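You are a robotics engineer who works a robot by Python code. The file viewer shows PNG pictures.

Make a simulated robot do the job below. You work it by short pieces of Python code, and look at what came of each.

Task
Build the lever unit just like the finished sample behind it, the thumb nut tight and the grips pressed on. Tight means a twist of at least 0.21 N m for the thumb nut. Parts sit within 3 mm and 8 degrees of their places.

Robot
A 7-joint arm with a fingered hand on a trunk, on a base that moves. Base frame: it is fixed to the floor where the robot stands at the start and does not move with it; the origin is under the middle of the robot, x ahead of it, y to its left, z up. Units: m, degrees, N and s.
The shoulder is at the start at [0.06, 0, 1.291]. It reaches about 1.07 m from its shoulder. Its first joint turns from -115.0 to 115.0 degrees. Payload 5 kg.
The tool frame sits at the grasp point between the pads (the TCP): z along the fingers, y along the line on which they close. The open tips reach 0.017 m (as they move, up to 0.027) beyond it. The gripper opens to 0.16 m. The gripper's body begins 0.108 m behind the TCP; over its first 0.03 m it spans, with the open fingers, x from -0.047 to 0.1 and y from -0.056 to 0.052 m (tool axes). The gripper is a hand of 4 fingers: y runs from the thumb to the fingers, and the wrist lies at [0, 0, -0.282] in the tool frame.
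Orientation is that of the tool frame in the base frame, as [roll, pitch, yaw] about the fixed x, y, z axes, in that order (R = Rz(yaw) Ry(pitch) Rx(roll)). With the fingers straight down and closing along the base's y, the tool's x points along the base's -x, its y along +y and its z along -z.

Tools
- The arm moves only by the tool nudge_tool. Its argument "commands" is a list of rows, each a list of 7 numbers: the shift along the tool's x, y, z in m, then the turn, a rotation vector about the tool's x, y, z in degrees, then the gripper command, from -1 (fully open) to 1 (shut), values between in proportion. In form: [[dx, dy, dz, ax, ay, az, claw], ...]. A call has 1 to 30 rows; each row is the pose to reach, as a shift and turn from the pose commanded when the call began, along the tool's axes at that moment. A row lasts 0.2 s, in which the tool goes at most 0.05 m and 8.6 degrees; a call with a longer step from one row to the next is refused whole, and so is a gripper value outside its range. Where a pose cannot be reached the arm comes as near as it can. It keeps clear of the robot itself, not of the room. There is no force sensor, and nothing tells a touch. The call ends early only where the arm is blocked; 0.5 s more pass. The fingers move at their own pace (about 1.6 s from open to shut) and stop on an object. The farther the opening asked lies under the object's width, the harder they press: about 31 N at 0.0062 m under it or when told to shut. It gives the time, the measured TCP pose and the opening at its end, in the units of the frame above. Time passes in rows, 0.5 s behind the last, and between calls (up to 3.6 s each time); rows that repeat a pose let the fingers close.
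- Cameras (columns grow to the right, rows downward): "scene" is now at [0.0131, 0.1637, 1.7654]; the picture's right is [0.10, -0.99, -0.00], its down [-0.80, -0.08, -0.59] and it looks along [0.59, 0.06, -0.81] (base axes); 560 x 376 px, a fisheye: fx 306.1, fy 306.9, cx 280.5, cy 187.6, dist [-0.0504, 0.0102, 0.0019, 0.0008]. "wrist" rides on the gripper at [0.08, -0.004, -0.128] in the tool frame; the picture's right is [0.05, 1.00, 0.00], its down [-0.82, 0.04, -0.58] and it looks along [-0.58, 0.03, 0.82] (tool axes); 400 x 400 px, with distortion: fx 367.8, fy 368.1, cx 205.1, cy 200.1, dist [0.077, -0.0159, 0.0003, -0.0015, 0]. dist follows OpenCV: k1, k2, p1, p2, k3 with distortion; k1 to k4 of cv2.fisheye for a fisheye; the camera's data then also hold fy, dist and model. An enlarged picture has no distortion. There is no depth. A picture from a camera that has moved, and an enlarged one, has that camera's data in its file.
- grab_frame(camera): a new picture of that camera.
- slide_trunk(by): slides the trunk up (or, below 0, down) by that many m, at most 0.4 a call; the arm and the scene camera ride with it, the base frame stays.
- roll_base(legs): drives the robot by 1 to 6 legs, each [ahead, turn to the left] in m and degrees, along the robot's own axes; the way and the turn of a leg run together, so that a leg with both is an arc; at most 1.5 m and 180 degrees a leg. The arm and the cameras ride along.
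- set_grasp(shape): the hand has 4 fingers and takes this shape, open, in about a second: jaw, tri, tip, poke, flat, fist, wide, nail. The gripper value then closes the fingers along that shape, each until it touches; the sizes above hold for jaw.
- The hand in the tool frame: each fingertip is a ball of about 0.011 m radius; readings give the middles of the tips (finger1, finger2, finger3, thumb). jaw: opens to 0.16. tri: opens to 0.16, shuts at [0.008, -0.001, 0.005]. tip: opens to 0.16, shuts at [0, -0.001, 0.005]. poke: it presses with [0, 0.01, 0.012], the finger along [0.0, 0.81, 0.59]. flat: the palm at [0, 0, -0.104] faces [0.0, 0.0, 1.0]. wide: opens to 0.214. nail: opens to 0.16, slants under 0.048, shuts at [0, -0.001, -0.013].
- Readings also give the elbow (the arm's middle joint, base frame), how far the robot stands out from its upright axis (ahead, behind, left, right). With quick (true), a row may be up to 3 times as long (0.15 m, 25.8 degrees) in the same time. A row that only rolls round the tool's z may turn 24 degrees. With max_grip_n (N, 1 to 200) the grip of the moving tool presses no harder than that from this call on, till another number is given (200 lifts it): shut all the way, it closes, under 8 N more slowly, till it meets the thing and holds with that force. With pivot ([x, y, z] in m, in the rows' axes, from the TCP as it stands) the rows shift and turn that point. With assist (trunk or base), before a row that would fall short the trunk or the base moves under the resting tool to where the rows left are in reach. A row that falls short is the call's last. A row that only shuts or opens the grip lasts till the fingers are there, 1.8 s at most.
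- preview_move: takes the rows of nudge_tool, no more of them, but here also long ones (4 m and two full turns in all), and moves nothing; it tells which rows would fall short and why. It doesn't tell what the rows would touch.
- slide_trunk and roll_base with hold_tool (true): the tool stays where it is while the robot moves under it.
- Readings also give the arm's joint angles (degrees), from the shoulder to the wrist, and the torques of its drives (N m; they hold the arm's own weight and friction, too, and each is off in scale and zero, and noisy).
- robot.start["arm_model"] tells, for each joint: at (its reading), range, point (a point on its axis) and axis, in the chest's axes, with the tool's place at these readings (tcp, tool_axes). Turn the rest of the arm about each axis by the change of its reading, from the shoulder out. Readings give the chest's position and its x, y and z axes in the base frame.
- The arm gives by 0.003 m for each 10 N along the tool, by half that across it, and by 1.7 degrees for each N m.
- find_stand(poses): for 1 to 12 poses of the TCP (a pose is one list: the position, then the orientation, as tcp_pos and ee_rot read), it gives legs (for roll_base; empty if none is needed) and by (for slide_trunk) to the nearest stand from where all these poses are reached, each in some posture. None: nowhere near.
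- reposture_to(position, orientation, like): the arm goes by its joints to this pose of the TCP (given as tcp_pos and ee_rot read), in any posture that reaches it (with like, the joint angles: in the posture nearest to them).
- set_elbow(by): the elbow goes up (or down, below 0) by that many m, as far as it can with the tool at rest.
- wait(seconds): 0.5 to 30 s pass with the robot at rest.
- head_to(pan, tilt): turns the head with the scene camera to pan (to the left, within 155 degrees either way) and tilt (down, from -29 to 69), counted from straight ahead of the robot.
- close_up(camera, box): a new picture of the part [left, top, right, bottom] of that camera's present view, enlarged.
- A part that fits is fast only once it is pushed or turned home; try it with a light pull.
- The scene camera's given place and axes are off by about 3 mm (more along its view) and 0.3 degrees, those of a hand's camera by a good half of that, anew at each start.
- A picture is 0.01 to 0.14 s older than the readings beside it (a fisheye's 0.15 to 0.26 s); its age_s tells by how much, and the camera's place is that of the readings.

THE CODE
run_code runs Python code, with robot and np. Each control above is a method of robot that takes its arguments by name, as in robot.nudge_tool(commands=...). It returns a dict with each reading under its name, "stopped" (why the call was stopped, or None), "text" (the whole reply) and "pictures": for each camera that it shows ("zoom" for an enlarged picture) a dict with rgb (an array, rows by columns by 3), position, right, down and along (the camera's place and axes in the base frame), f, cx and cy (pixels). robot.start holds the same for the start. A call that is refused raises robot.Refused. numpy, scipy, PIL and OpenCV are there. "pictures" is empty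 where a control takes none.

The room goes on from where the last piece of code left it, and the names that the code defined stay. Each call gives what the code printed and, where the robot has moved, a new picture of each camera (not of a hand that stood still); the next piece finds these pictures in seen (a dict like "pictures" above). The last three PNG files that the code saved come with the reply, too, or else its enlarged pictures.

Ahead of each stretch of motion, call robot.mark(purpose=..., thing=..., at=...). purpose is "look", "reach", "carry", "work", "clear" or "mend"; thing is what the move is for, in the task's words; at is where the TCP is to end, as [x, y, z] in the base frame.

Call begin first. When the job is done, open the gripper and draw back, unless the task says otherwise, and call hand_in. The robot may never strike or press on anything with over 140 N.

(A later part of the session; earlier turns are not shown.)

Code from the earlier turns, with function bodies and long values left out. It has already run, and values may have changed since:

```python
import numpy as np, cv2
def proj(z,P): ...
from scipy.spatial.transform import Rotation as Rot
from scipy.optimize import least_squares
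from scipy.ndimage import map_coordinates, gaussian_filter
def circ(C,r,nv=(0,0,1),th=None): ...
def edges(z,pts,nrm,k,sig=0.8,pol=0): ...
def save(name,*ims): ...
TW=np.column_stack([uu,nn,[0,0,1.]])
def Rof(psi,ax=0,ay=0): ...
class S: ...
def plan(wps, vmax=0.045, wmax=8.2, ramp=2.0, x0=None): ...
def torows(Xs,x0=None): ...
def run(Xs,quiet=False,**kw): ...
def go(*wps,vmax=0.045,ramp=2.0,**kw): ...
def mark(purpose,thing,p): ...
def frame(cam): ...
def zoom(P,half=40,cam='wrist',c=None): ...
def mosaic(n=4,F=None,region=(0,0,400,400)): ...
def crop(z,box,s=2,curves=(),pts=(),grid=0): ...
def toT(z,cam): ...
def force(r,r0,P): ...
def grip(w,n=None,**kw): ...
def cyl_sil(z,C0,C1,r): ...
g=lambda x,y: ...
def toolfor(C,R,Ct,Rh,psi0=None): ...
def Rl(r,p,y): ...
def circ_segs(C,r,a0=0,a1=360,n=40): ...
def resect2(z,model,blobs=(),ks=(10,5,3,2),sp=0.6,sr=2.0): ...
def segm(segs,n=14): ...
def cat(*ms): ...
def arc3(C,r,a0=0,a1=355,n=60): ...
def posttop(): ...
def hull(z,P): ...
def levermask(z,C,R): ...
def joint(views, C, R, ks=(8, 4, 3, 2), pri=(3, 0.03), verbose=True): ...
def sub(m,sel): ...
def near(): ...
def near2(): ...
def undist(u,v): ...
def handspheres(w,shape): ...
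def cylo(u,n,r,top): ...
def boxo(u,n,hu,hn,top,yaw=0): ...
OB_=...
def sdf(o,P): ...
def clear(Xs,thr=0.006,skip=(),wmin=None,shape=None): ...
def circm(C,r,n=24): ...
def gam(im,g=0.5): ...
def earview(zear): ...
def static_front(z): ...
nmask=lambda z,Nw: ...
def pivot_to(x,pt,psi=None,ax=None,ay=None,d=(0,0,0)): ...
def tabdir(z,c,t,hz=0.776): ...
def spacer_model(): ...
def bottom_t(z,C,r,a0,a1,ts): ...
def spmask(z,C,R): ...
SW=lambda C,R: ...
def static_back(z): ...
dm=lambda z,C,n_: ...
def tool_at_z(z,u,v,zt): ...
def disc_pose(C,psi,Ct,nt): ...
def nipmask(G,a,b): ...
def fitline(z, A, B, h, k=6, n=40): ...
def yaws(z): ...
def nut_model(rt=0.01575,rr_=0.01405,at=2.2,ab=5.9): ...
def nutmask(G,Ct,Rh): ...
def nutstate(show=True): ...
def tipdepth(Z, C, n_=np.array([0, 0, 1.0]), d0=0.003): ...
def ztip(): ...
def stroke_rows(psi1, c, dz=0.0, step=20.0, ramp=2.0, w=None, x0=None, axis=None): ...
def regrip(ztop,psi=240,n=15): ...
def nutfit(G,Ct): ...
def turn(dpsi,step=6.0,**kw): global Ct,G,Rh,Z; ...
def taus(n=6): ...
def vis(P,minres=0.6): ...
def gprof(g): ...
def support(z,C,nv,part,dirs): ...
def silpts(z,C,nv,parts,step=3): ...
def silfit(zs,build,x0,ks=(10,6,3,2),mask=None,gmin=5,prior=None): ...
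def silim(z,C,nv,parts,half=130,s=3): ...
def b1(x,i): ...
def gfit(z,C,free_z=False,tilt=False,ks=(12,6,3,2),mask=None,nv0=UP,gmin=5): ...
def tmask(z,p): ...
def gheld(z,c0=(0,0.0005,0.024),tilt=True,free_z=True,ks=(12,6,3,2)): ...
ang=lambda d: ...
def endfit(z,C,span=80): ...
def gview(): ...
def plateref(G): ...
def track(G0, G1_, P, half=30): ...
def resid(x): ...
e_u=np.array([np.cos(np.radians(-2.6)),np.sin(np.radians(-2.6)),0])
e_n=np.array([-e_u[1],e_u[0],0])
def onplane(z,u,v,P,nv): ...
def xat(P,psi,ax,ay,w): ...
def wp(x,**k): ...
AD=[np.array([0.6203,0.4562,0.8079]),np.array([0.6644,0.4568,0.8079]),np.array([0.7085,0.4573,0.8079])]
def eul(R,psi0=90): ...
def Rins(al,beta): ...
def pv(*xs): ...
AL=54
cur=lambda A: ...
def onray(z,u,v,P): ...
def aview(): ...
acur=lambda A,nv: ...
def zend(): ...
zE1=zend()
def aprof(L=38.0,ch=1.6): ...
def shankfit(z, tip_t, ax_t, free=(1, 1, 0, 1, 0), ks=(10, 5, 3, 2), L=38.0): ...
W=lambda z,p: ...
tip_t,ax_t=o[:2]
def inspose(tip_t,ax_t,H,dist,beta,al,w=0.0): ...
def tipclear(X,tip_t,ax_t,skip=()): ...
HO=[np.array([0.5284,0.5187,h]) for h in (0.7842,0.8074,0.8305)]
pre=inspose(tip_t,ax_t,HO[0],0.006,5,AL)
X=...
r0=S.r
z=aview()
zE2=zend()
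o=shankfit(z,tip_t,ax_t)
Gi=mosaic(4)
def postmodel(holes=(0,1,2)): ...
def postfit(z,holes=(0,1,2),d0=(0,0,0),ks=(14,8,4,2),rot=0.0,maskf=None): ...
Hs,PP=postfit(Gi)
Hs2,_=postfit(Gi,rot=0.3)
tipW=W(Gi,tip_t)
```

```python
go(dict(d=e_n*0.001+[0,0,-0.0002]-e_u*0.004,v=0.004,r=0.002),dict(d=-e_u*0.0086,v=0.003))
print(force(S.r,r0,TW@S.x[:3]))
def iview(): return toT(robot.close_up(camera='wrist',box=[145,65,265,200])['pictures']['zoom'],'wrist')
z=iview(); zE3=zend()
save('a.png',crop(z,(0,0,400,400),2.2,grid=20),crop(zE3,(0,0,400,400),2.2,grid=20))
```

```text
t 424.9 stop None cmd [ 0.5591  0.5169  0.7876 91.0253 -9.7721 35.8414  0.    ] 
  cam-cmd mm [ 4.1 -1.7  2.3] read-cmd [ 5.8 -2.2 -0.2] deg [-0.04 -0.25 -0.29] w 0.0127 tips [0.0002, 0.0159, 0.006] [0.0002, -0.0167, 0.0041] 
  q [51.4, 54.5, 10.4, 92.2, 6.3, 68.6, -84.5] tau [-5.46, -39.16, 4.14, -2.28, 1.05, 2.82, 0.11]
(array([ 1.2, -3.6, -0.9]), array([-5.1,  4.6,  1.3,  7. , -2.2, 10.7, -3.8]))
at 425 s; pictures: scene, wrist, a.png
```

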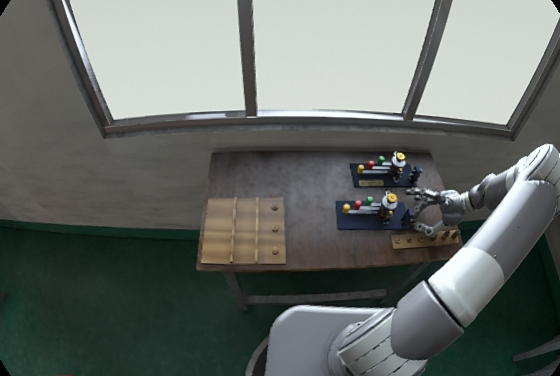

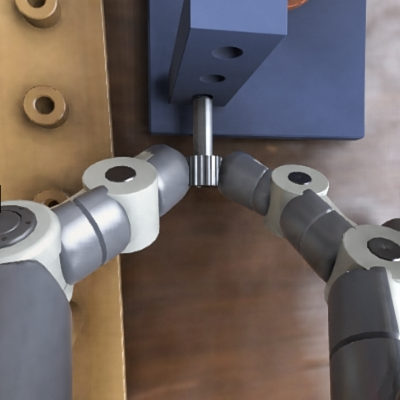

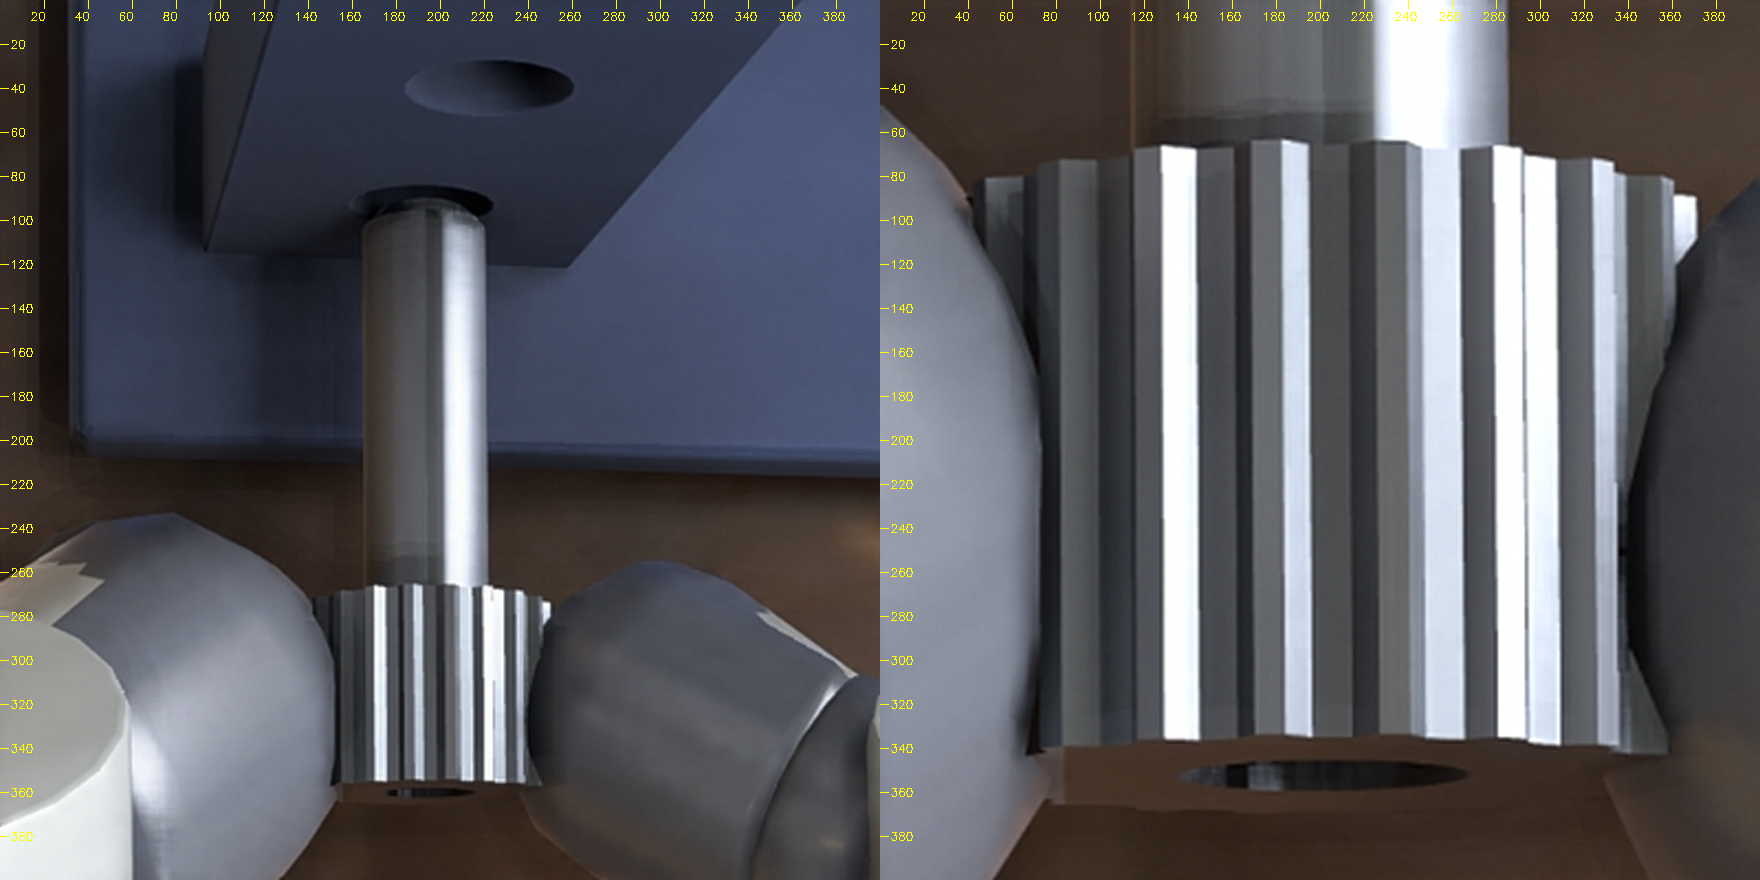

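```python
def ztp(): return toT(robot.close_up(camera='wrist',box=[184,80,224,116])['pictures']['zoom'],'wrist')
zT=ztp(); Gi2=mosaic(2,region=(150,0,310,200))
Hs,PP=postfit(Gi2,holes=(1,2),d0=(-0.0015,0.0005,-0.0003))
c=frame('scene'); zs2=zoom(np.array([0.54,0.518,0.795]),20,'scene',c)
save('a.png',crop(zT,(0,0,400,400),2.4,curves=[circ(Hs[0],0.00465,e_u)],grid=20),crop(zs2,(0,0,2000,2000),1.7))
```

```text
mosaic 713 755 1375 1.3 s
post offset mm [-1.86 -0.3   0.47 -0.    0.    0.  ] inl 0.82 303
at 425 s; pictures: a.png
```

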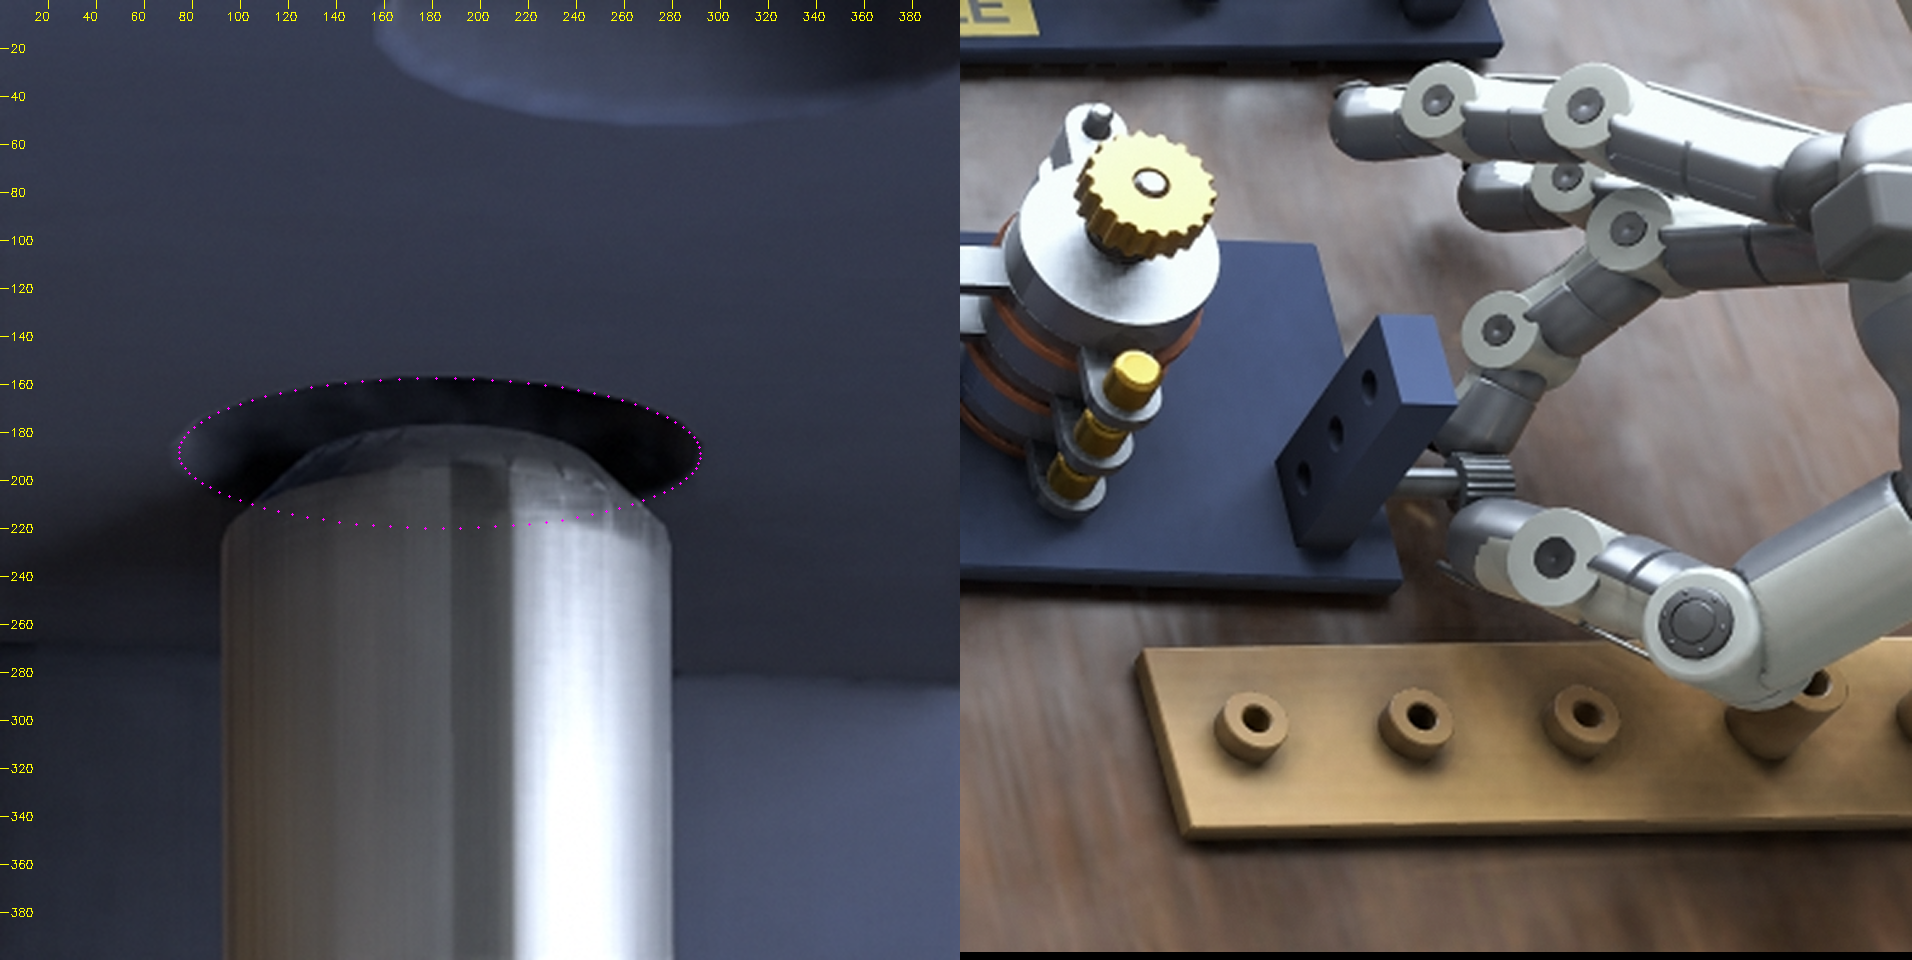

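```python
def leftholes(z):
    out=[]
    for h in (0.7839,0.8071,0.8303):
        C=HO[0]*[1,1,0]+[0,0,h]-e_u*0.0137; out.append(C)
    return out
def postmodel_s():
    c=HO[0]*[1,1,0]; hw=0.0129; P=[];T=[]
    for C in leftholes(None):
        a=circ(C,0.00465,e_u)[::3]; P.append(a); T.append(np.roll(a,-1,0)-np.roll(a,1,0))
    k=lambda i,j,h:c-e_u*0.0137*i+e_n*hw*j+[0,0,h]
    for a,b in [(k(0,-1,.845),k(1,-1,.845)),(k(0,1,.845),k(1,1,.845)),(k(0,-1,.845),k(0,1,.845)),(k(1,-1,.845),k(1,1,.845)),(k(0,-1,.845),k(0,-1,.81)),(k(1,1,.845),k(1,1,.77)),(k(1,-1,.77),k(1,1,.77))]:
        n=20; P.append(np.linspace(a,b,n+4)[2:-2]); T.append(np.tile(b-a,(n,1)))
    P=np.vstack(P); T=np.vstack(T); return P,T/np.linalg.norm(T,axis=1)[:,None]
def sceneoff(z):
    P,T=postmodel_s(); x=np.zeros(2)
    for k in (8,4,2):
        p=proj(z,P)+x; t=proj(z,P+T*1e-4)+x-p; N=np.c_[t[:,1],-t[:,0]]; N/=np.linalg.norm(N,axis=1)[:,None]
        E,g=edges(z,p,N,k); m=g>2
        s=least_squares(lambda y:((proj(z,P[m])+y-E[m])*N[m]).sum(1),x,loss='cauchy',f_scale=0.5); x=s.x
    z2=dict(z); z2['cx']=z['cx']+x[0]; z2['cy']=z['cy']+x[1]; print('scene off',x.round(2),np.mean(np.abs(s.fun)<0.7).round(2)); return z2,P
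zz,P=sceneoff(zs2)
H=HO[0]*[1,1,0]+[0,0,0.7839]
cv=[P]+[np.linspace(a,b,25) for a,b in cyl_sil(zz,H,H+e_u*0.026,0.004)]+[np.linspace(a,b,10) for a,b in cyl_sil(zz,H+e_u*0.026,H+e_u*0.038,0.008)]
print('px per mm z',proj(zz,H+[0,0,0.001])-proj(zz,H),'n',proj(zz,H+e_n*0.001)-proj(zz,H))
u,v=proj(zz,H+e_u*0.01)
save('a.png',crop(zz,(u-70,v-70,u+80,v+45),9,curves=cv,grid=10))
```

```text
scene off [1.3  0.23] 0.92
px per mm z [ 0.8204 -1.1152] n [-0.5066 -1.9717]
at 425 s; pictures: a.png
```

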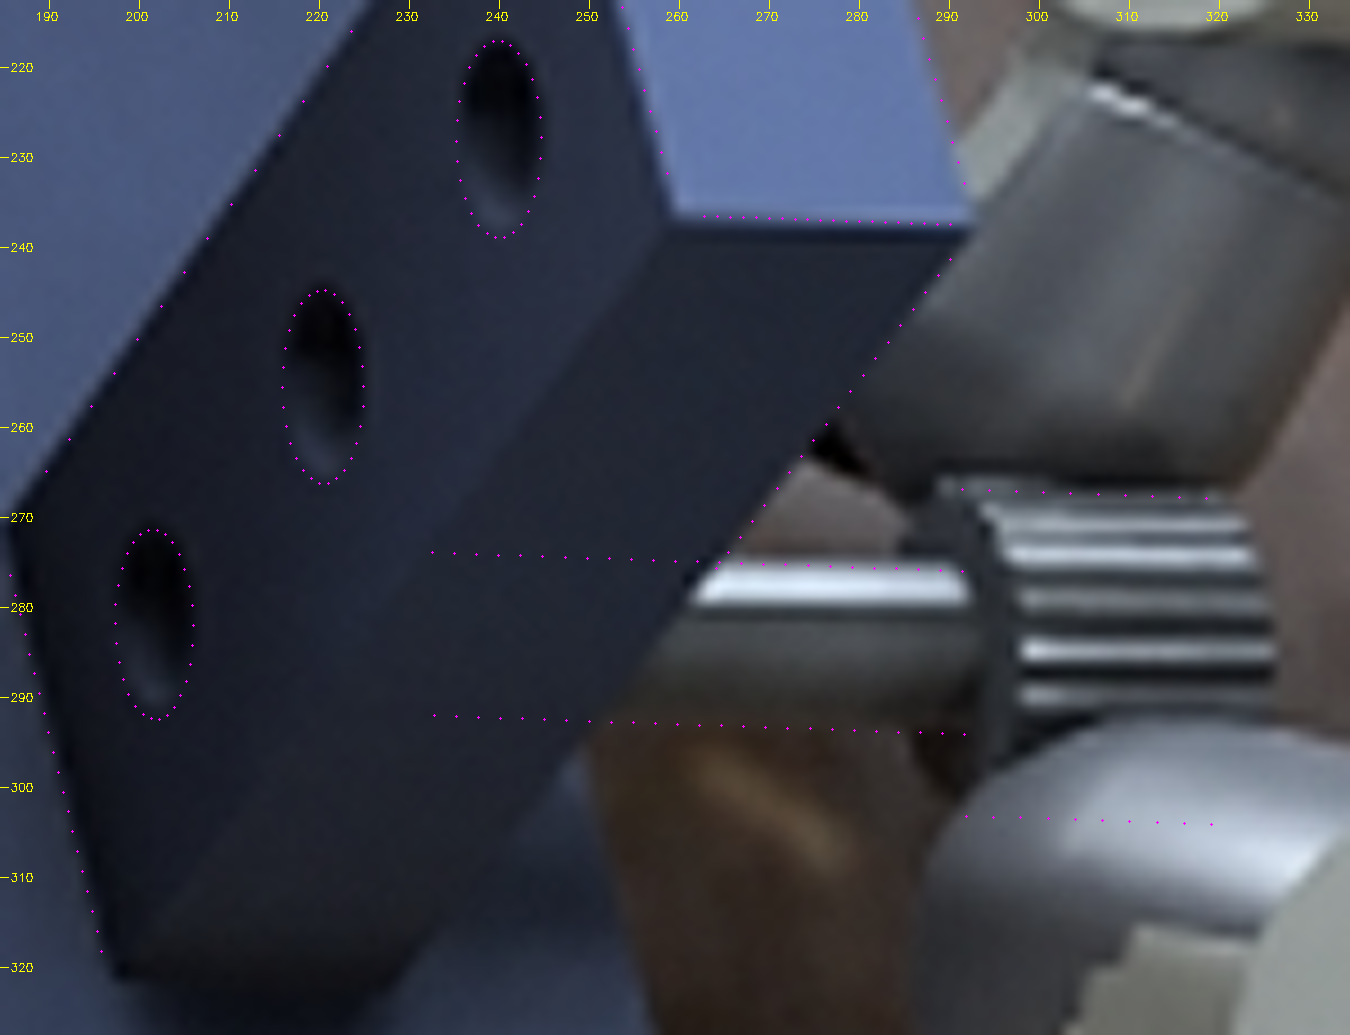

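```python
mark('mend','adjuster',S.x[:3]+e_u*0.007)
go(dict(d=e_u*0.0055,v=0.004,r=0.001),dict(d=e_u*0.0015+[0,0,0.0012],v=0.003))
def endtilt(z):
    # minor axis of the bore on the head's end face -> angle between the face and the line of sight
    g=gaussian_filter(z['rgb'].astype(float).mean(2),0.6); return g
zE4=zend(); zT2=ztp(); Gi3=mosaic(2,region=(150,0,310,200))
Hs,PP=postfit(Gi3,holes=(0,1,2),d0=(-0.0015,0.0005,-0.0003))
c=frame('scene'); zs3=zoom(np.array([0.54,0.518,0.795]),20,'scene',c); zz,P=sceneoff(zs3)
cv=[P]+[np.linspace(a,b,25) for a,b in cyl_sil(zz,H,H+e_u*0.028,0.004)]+[np.linspace(a,b,10) for a,b in cyl_sil(zz,H+e_u*0.028,H+e_u*0.040,0.008)]
u,v=proj(zz,H+e_u*0.01)
save('b.png',crop(zz,(u-70,v-70,u+80,v+45),9,curves=cv,grid=10))
save('a.png',crop(zT2,(0,0,400,400),2.2,curves=[circ(Hs[0],0.00465,e_u)],grid=20),crop(zE4,(0,0,400,400),2.2,grid=20))
```

```text
t 426.0 stop None cmd [ 0.5661  0.5166  0.7888 91.0253 -9.7721 35.8414  0.    ] 
  cam-cmd mm [-0.5 -0.8 -0.3] read-cmd [-0.8 -0.9 -0.1] deg [-0.05  0.1  -0.21] w 0.0127 tips [0.0002, 0.0159, 0.006] [0.0002, -0.0167, 0.0041] 
  q [51.6, 55.0, 10.4, 91.3, 5.8, 69.6, -84.8] tau [0.62, -43.76, 1.55, -6.01, 0.51, 1.21, 0.01]
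mosaic 713 755 1375 1.4 s
post offset mm [-1.04  0.08 -0.36 -0.   -0.    0.  ] inl 0.93 399
scene off [1.24 0.11] 0.96
at 426 s; pictures: scene, wrist, b.png, a.png
```

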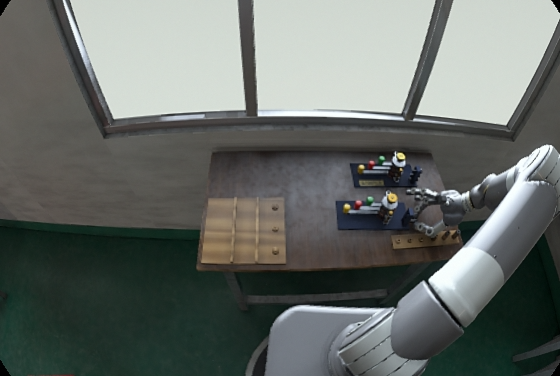

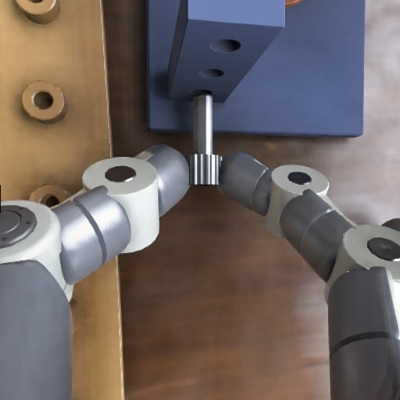

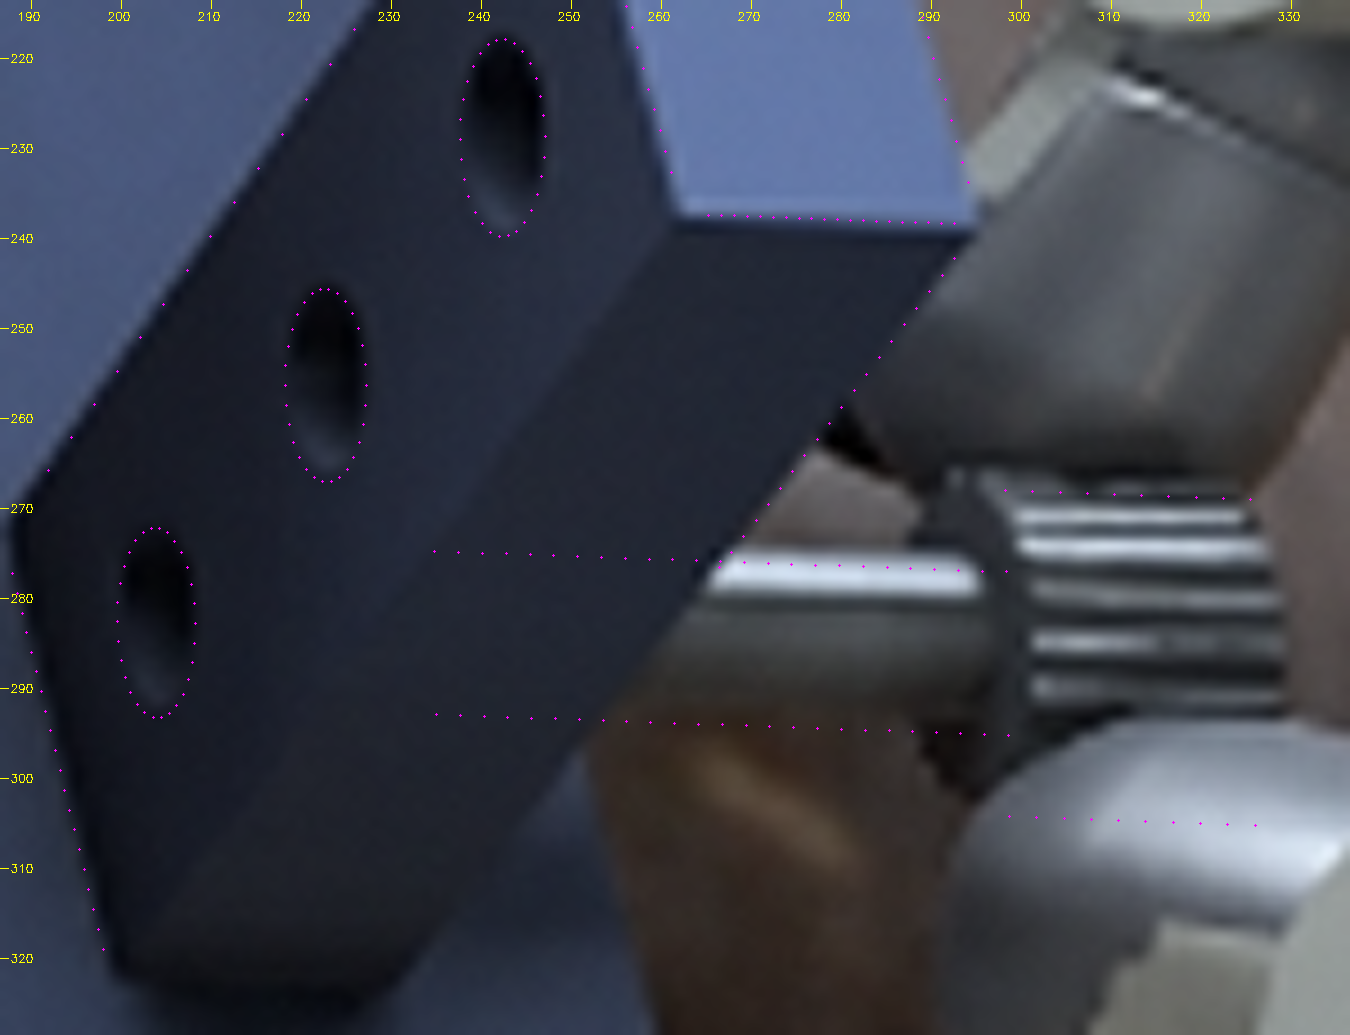

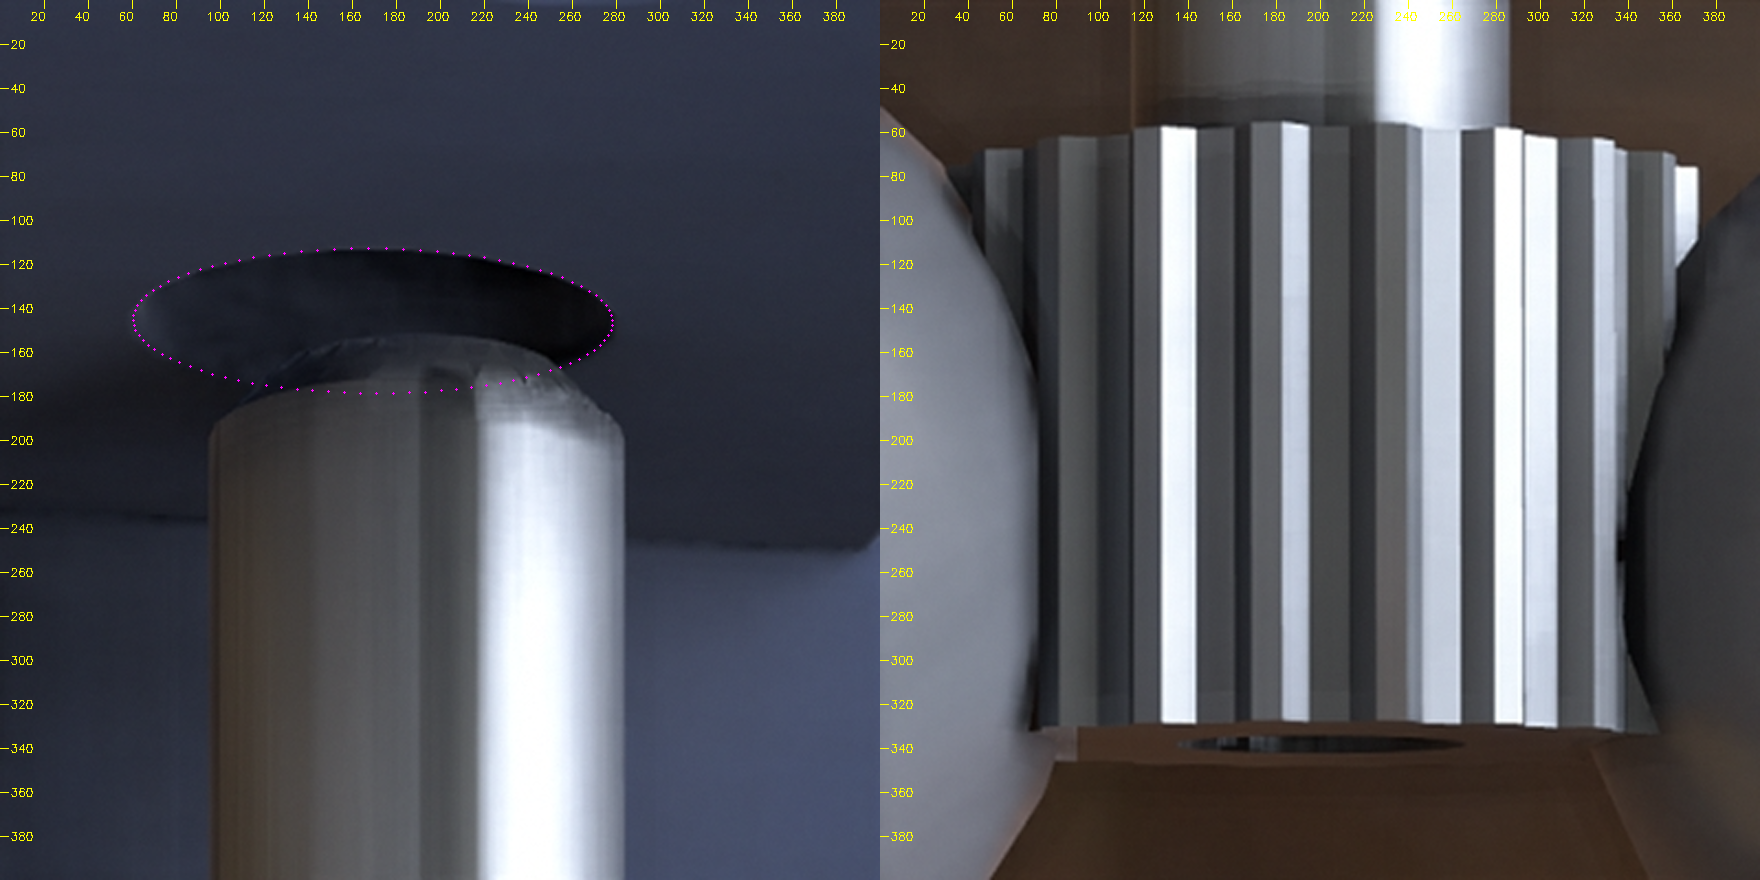

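```python
def offs(G,Hh,tip):
    d=Hh-W(G,tip); return (np.array([d@e_u,d@e_n,d[2]])*1e3).round(2)
print('now',offs(Gi3,Hs[0],tip_t))
Hs2,_=postfit(Gi3,d0=(-0.001,0,-0.0003),rot=0.3); print(offs(Gi3,Hs2[0],tip_t))
Hc,_=postfit(Gi2,holes=(1,2),d0=(-0.0018,-0.0003,0.0004)); print('at contact, unpivoted',offs(Gi2,Hc[0],tip_t))
print(zT2['f'],proj(zT2,W(zT2,tip_t)),proj(zT2,Hs[0]), np.ptp(proj(zT2,circ(W(zT2,tip_t+ax_t*0.005),0.004,zT2['Rt']@ax_t))[:,0]))
# shank width, measured
g=zT2['rgb'].astype(float)
def wid(z,rows,x0,x1):
    out=[]
    for x in (x0,x1):
        p=np.c_[np.full(len(rows),x),rows]; e,_=edges(z,p,np.tile([1.,0],(len(rows),1)),5); out.append(np.median(e[:,0]))
    return out,out[1]-out[0]
print(wid(zT2,np.arange(270,340,3.),96,284))
print(wid(zE1,np.arange(5,50,2.),115,285),np.ptp(proj(zE1,circ(W(zE1,tip_t+ax_t*0.024),0.004,zE1['Rt']@ax_t))[:,0]))
```

```text
now [-1.2  -0.63 -1.54]
post offset mm [-0.95  0.03 -0.1  -0.06  0.01  0.32] inl 0.94 400
[-1.1  -0.69 -1.28]
post offset mm [-1.86 -0.3   0.47 -0.    0.    0.  ] inl 0.82 303
at contact, unpivoted [ 0.54  0.01 -1.8 ]
3695.1 [189.351  164.5467] [169.0634 146.4193] 189.176463037552
([np.float64(99.51216543782377), np.float64(283.1605445382654)], np.float64(183.64837910044164))
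([np.float64(113.30665672572424), np.float64(285.2570965454888)], np.float64(171.9504398197646)) 171.63917447260891
at 426 s; pictures: none, as the robot has not moved
```

```python
mark('carry','adjuster',S.x[:3]-e_u*0.018)
go(dict(d=-e_n*0.0008+[0,0,-0.0002],v=0.002,r=0),dict(d=-e_u*0.0037,v=0.0015))
zE5=zend(); zT3=ztp(); Gi4=mosaic(2,region=(150,0,310,200))
Hs,PP=postfit(Gi4,holes=(1,2),d0=(-0.001,0.0,-0.0003)); print(offs(Gi4,Hs[0],tip_t))
save('a.png',crop(zT3,(0,0,400,400),2.2,curves=[circ(Hs[0],0.00465,e_u)],grid=20),crop(zE5,(0,0,400,400),2.2,grid=20))
```

```text
t 427.1 stop None cmd [ 0.5624  0.5159  0.7886 91.0253 -9.7721 35.8414  0.    ] 
  cam-cmd mm [-0.3 -1.7  0.1] read-cmd [ 0.7 -1.  -1.1] deg [-0.03  0.16 -0.18] w 0.011 tips [-0.0001, 0.0121, 0.0046] [-0.0001, -0.0148, 0.0029] 
  q [51.5, 54.8, 10.5, 91.9, 6.1, 69.0, -84.7] tau [-0.44, -43.62, 2.1, -5.94, 0.61, 1.0, 0.04]
mosaic 713 755 1375 1.2 s
post offset mm [-1.89 -0.28 -0.12 -0.    0.    0.  ] inl 0.96 311
[ 1.52  0.25 -1.33]
at 427 s; pictures: scene, wrist, a.png
```

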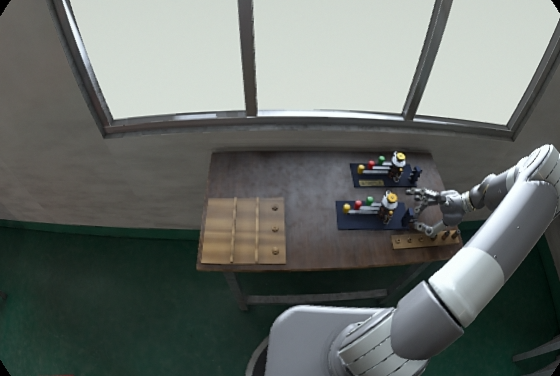

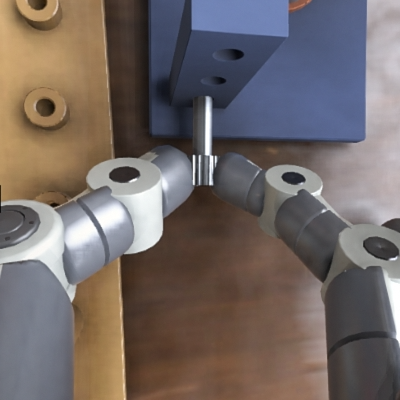

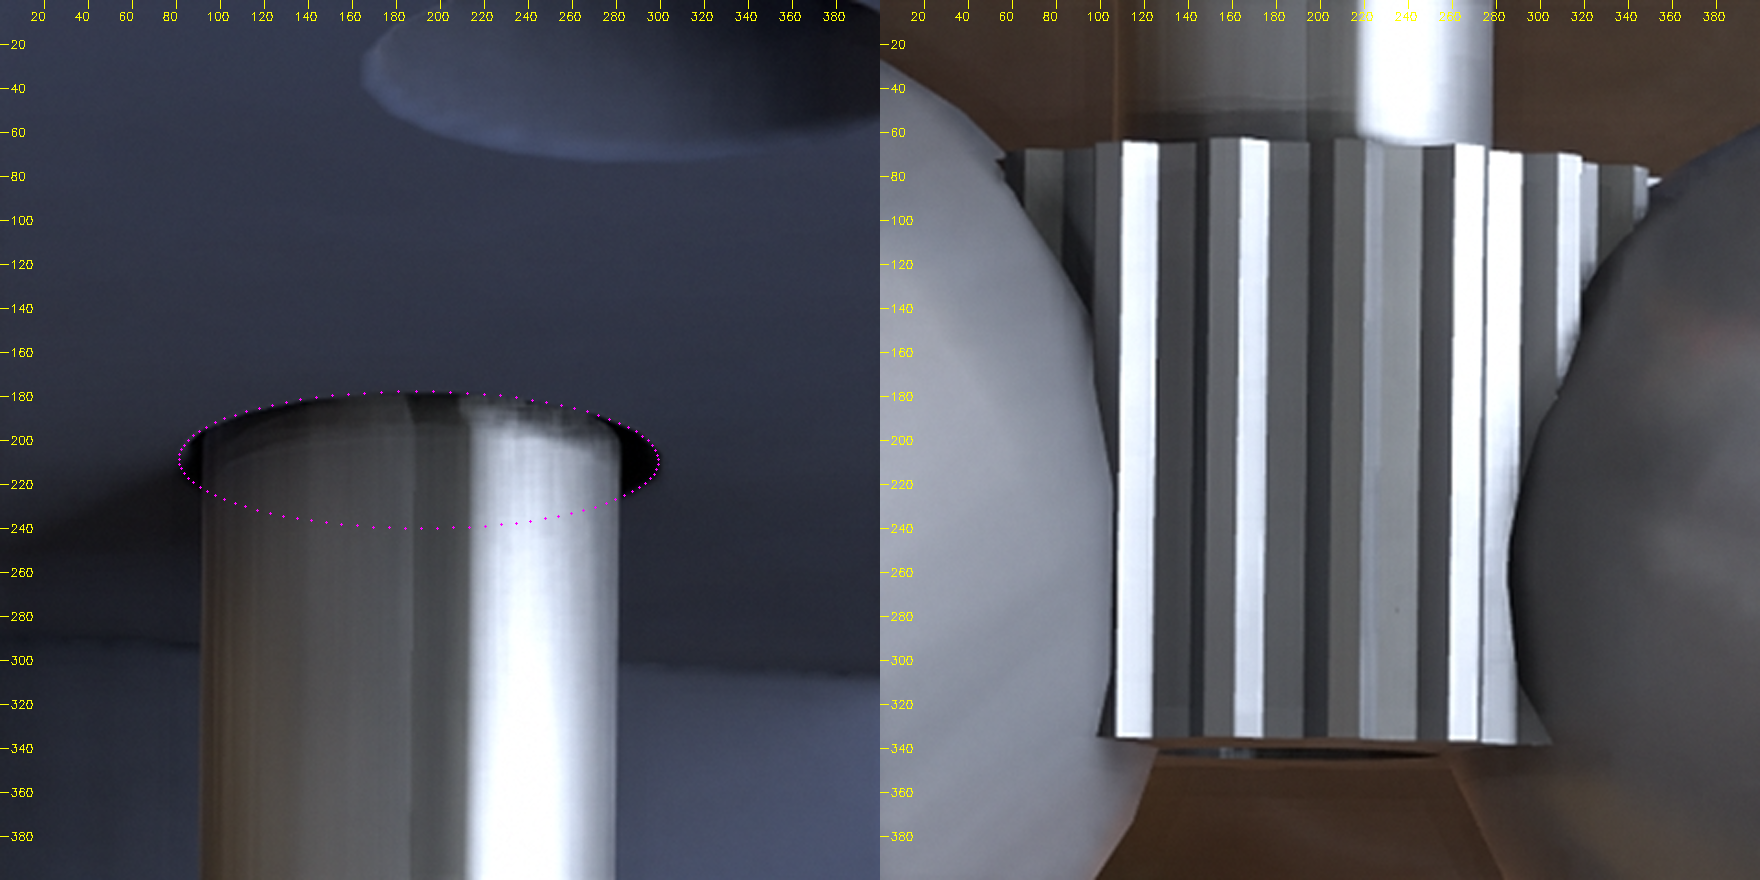

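```python
print(S.r['fingertips'])
x=S.x.copy(); x[:3]-=e_u*0.0145; clear(x,0.012,wmin=0.010)
go(dict(d=-e_u*0.0145,v=0.003))
z=iview(); zE6=zend()
c=frame('scene'); zs4=zoom(np.array([0.54,0.518,0.795]),20,'scene',c)
save('a.png',crop(z,(0,0,400,400),2.2,grid=20),crop(zs4,(100,130,450,400),3))
```

```text
[[0.0298, 0.095, 0.0039], [-0.0001, 0.0121, 0.0046], [-0.0299, 0.0954, 0.0049], [-0.0001, -0.0148, 0.0029]]
clear: {'table': (np.float64(7.1), 't0', 0.0), 'plate': (np.float64(-0.3), 't0', 0.0), 'post': (np.float64(2.9), 't0', 0.0), 'rack': (np.float64(11.4), 't0', 0.0)} rows 1
t 428.6 stop None cmd [ 0.5479  0.5166  0.7886 91.0253 -9.7721 35.8414  0.    ] 
  cam-cmd mm [ 1.  -1.2  0.2] read-cmd [ 1.5 -1.9 -0.2] deg [0.04 0.15 0.08] w 0.0112 tips [0.0001, 0.0124, 0.0044] [0.0, -0.0135, 0.0022] 
  q [51.1, 53.8, 10.9, 94.1, 7.0, 67.3, -84.3] tau [-1.32, -39.48, 1.43, -4.3, 0.41, 1.12, 0.08]
at 429 s; pictures: scene, wrist, a.png
```

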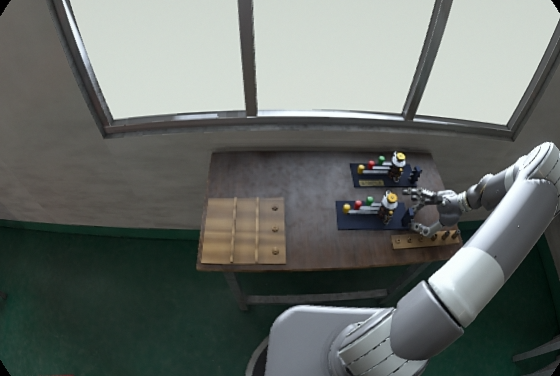

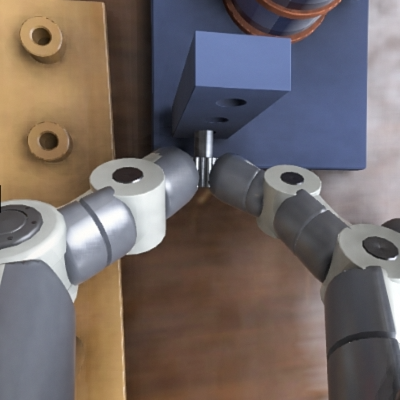

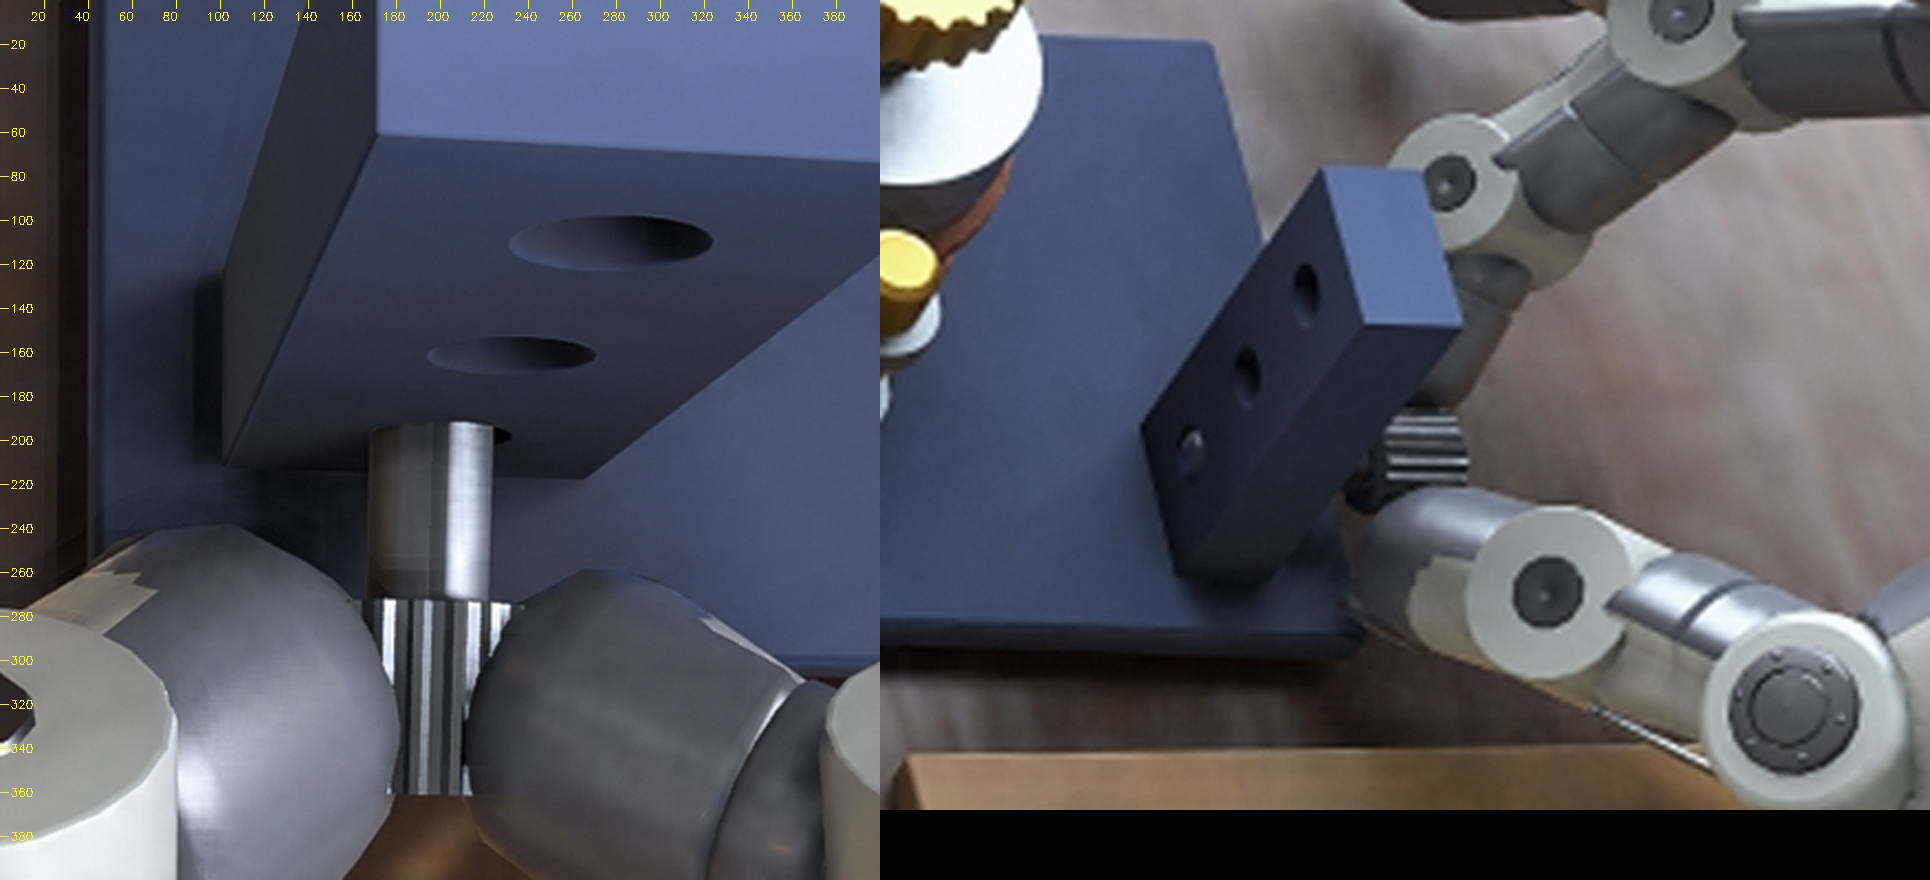

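```python
mark('clear','adjuster',S.x[:3]+e_u*0.018)
grip(0.026,quiet=True); S.sq=0
go(dict(d=e_u*0.019+[0,0,-0.0008],v=0.008))
z=iview()
c=frame('scene'); zs4=zoom(np.array([0.54,0.518,0.795]),20,'scene',c); zz,P=sceneoff(zs4)
cv=[P]+[np.linspace(a,b,25) for a,b in cyl_sil(zz,H,H+e_u*0.011,0.004)]+[np.linspace(a,b,10) for a,b in cyl_sil(zz,H+e_u*0.011,H+e_u*0.023,0.008)]
u,v=proj(zz,H+e_u*0.01)
save('a.png',crop(z,(0,0,400,400),2.2,grid=20),crop(zz,(u-70,v-70,u+80,v+55),7,curves=cv,grid=10))
```

```text
t 431.4 stop None cmd [ 0.5669  0.5157  0.7878 91.0253 -9.7721 35.8414  0.026 ] 
  cam-cmd mm [0.8 0.4 0.9] read-cmd [-0.4 -0.7 -1.2] deg [0.08 0.1  0.24] w 0.0268 tips [-0.0004, 0.0232, 0.0057] [0.0, -0.026, 0.0033] 
  q [51.7, 55.2, 10.5, 91.0, 5.3, 69.8, -85.1] tau [-0.37, -43.39, 1.43, -5.81, 0.51, 1.06, 0.05]
scene off [1.32 0.28] 0.93
at 431 s; pictures: scene, wrist, a.png
```

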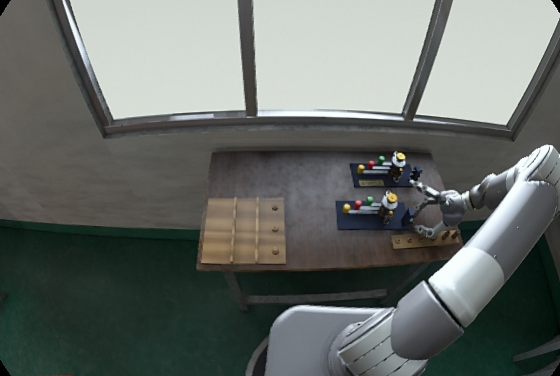

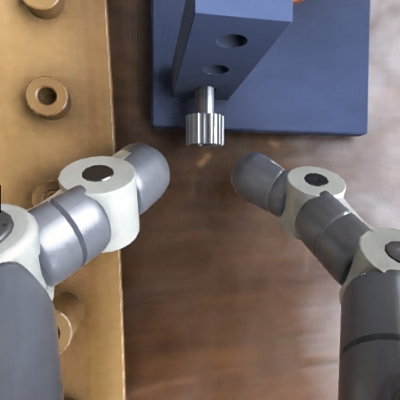

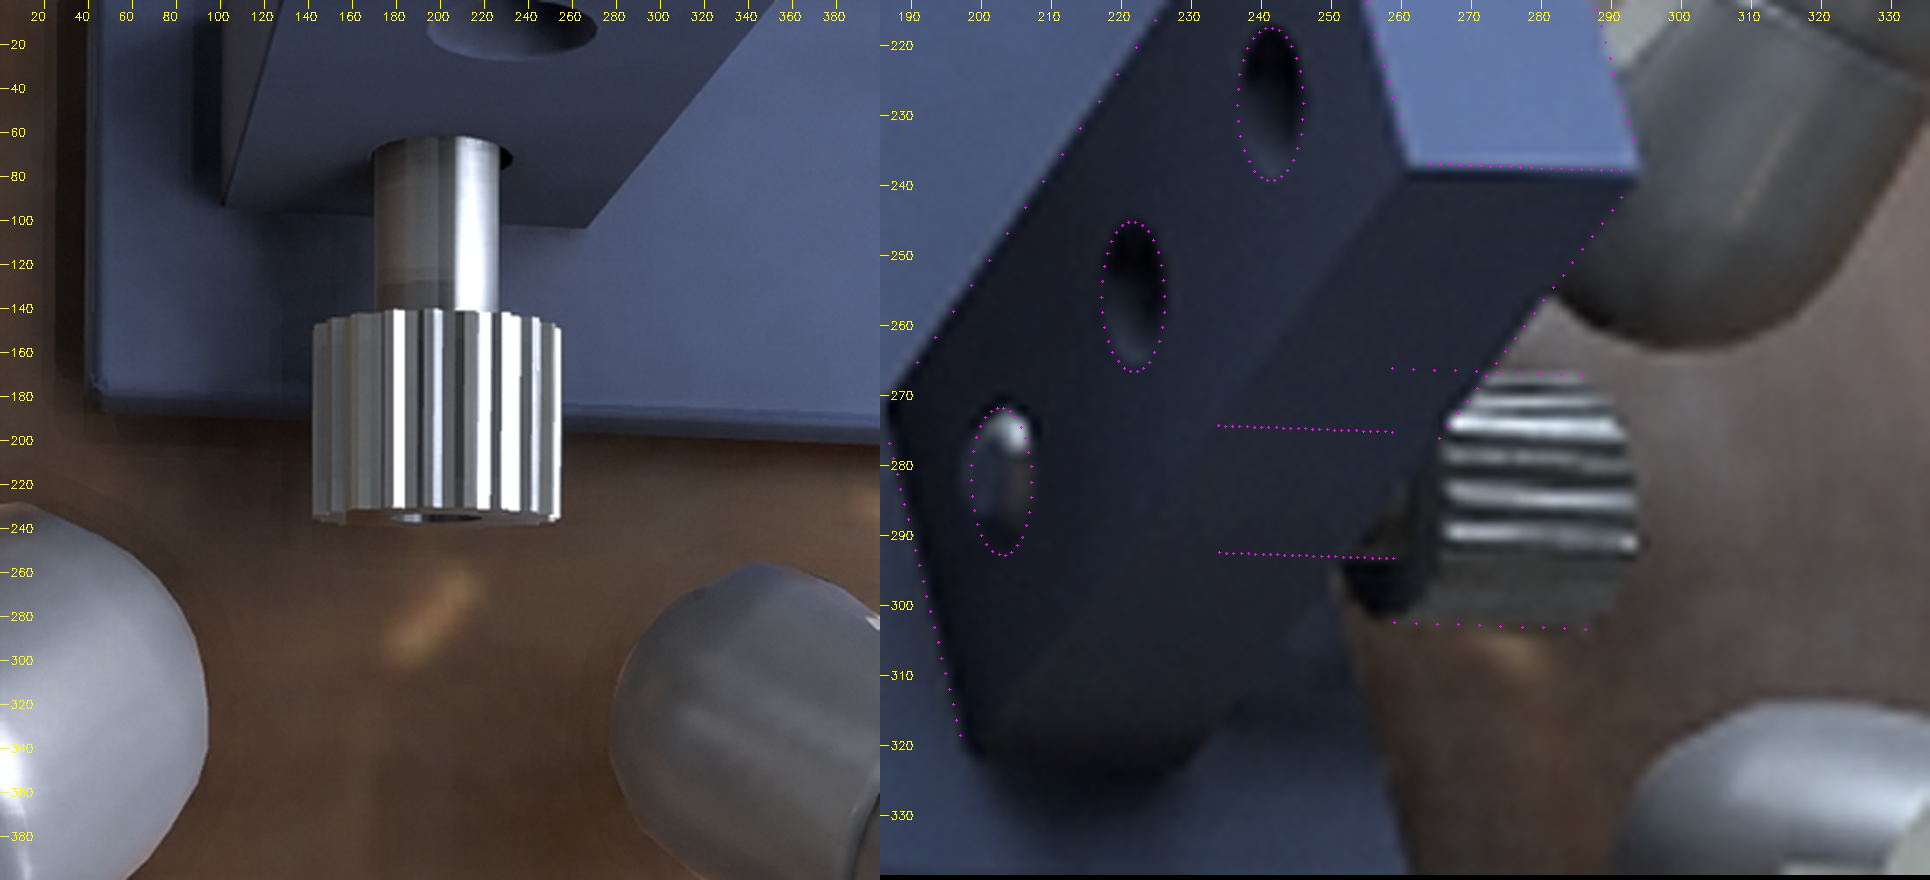

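```python
mark('work','adjuster',S.x[:3]-e_u*0.015)
r0=S.r
go(dict(w=0.012,d=e_u*0.0003,v=0.0002,r=0),dict(w=0.002,d=-e_u*0.002,v=0.001,r=0),dict(d=-e_u*0.0155,v=0.003))
print(S.r['fingertips'])
z=iview()
c=frame('scene'); zs4=zoom(np.array([0.54,0.518,0.795]),20,'scene',c)
save('a.png',crop(z,(0,0,400,400),2.2,grid=20),crop(zs4,(100,130,450,400),3))
```

```text
t 435.3 stop None cmd [ 0.5497  0.5165  0.7878 91.0253 -9.7721 35.8414  0.002 ] 
  cam-cmd mm [ 2.9 -1.7 -0.3] read-cmd [ 3.8 -1.4 -1.2] deg [-0.01 -0.06  0.16] w 0.0 tips [0.0007, 0.0051, 0.0044] [0.0, -0.0105, 0.0042] 
  q [51.2, 54.2, 10.9, 93.6, 6.7, 67.4, -84.3] tau [-2.87, -41.8, 2.87, -4.19, 0.68, 2.11, 0.02]
[[0.0294, 0.0986, 0.0032], [0.0007, 0.0051, 0.0044], [-0.0298, 0.0987, 0.0025], [0.0, -0.0105, 0.0042]]
at 435 s; pictures: scene, wrist, a.png
```

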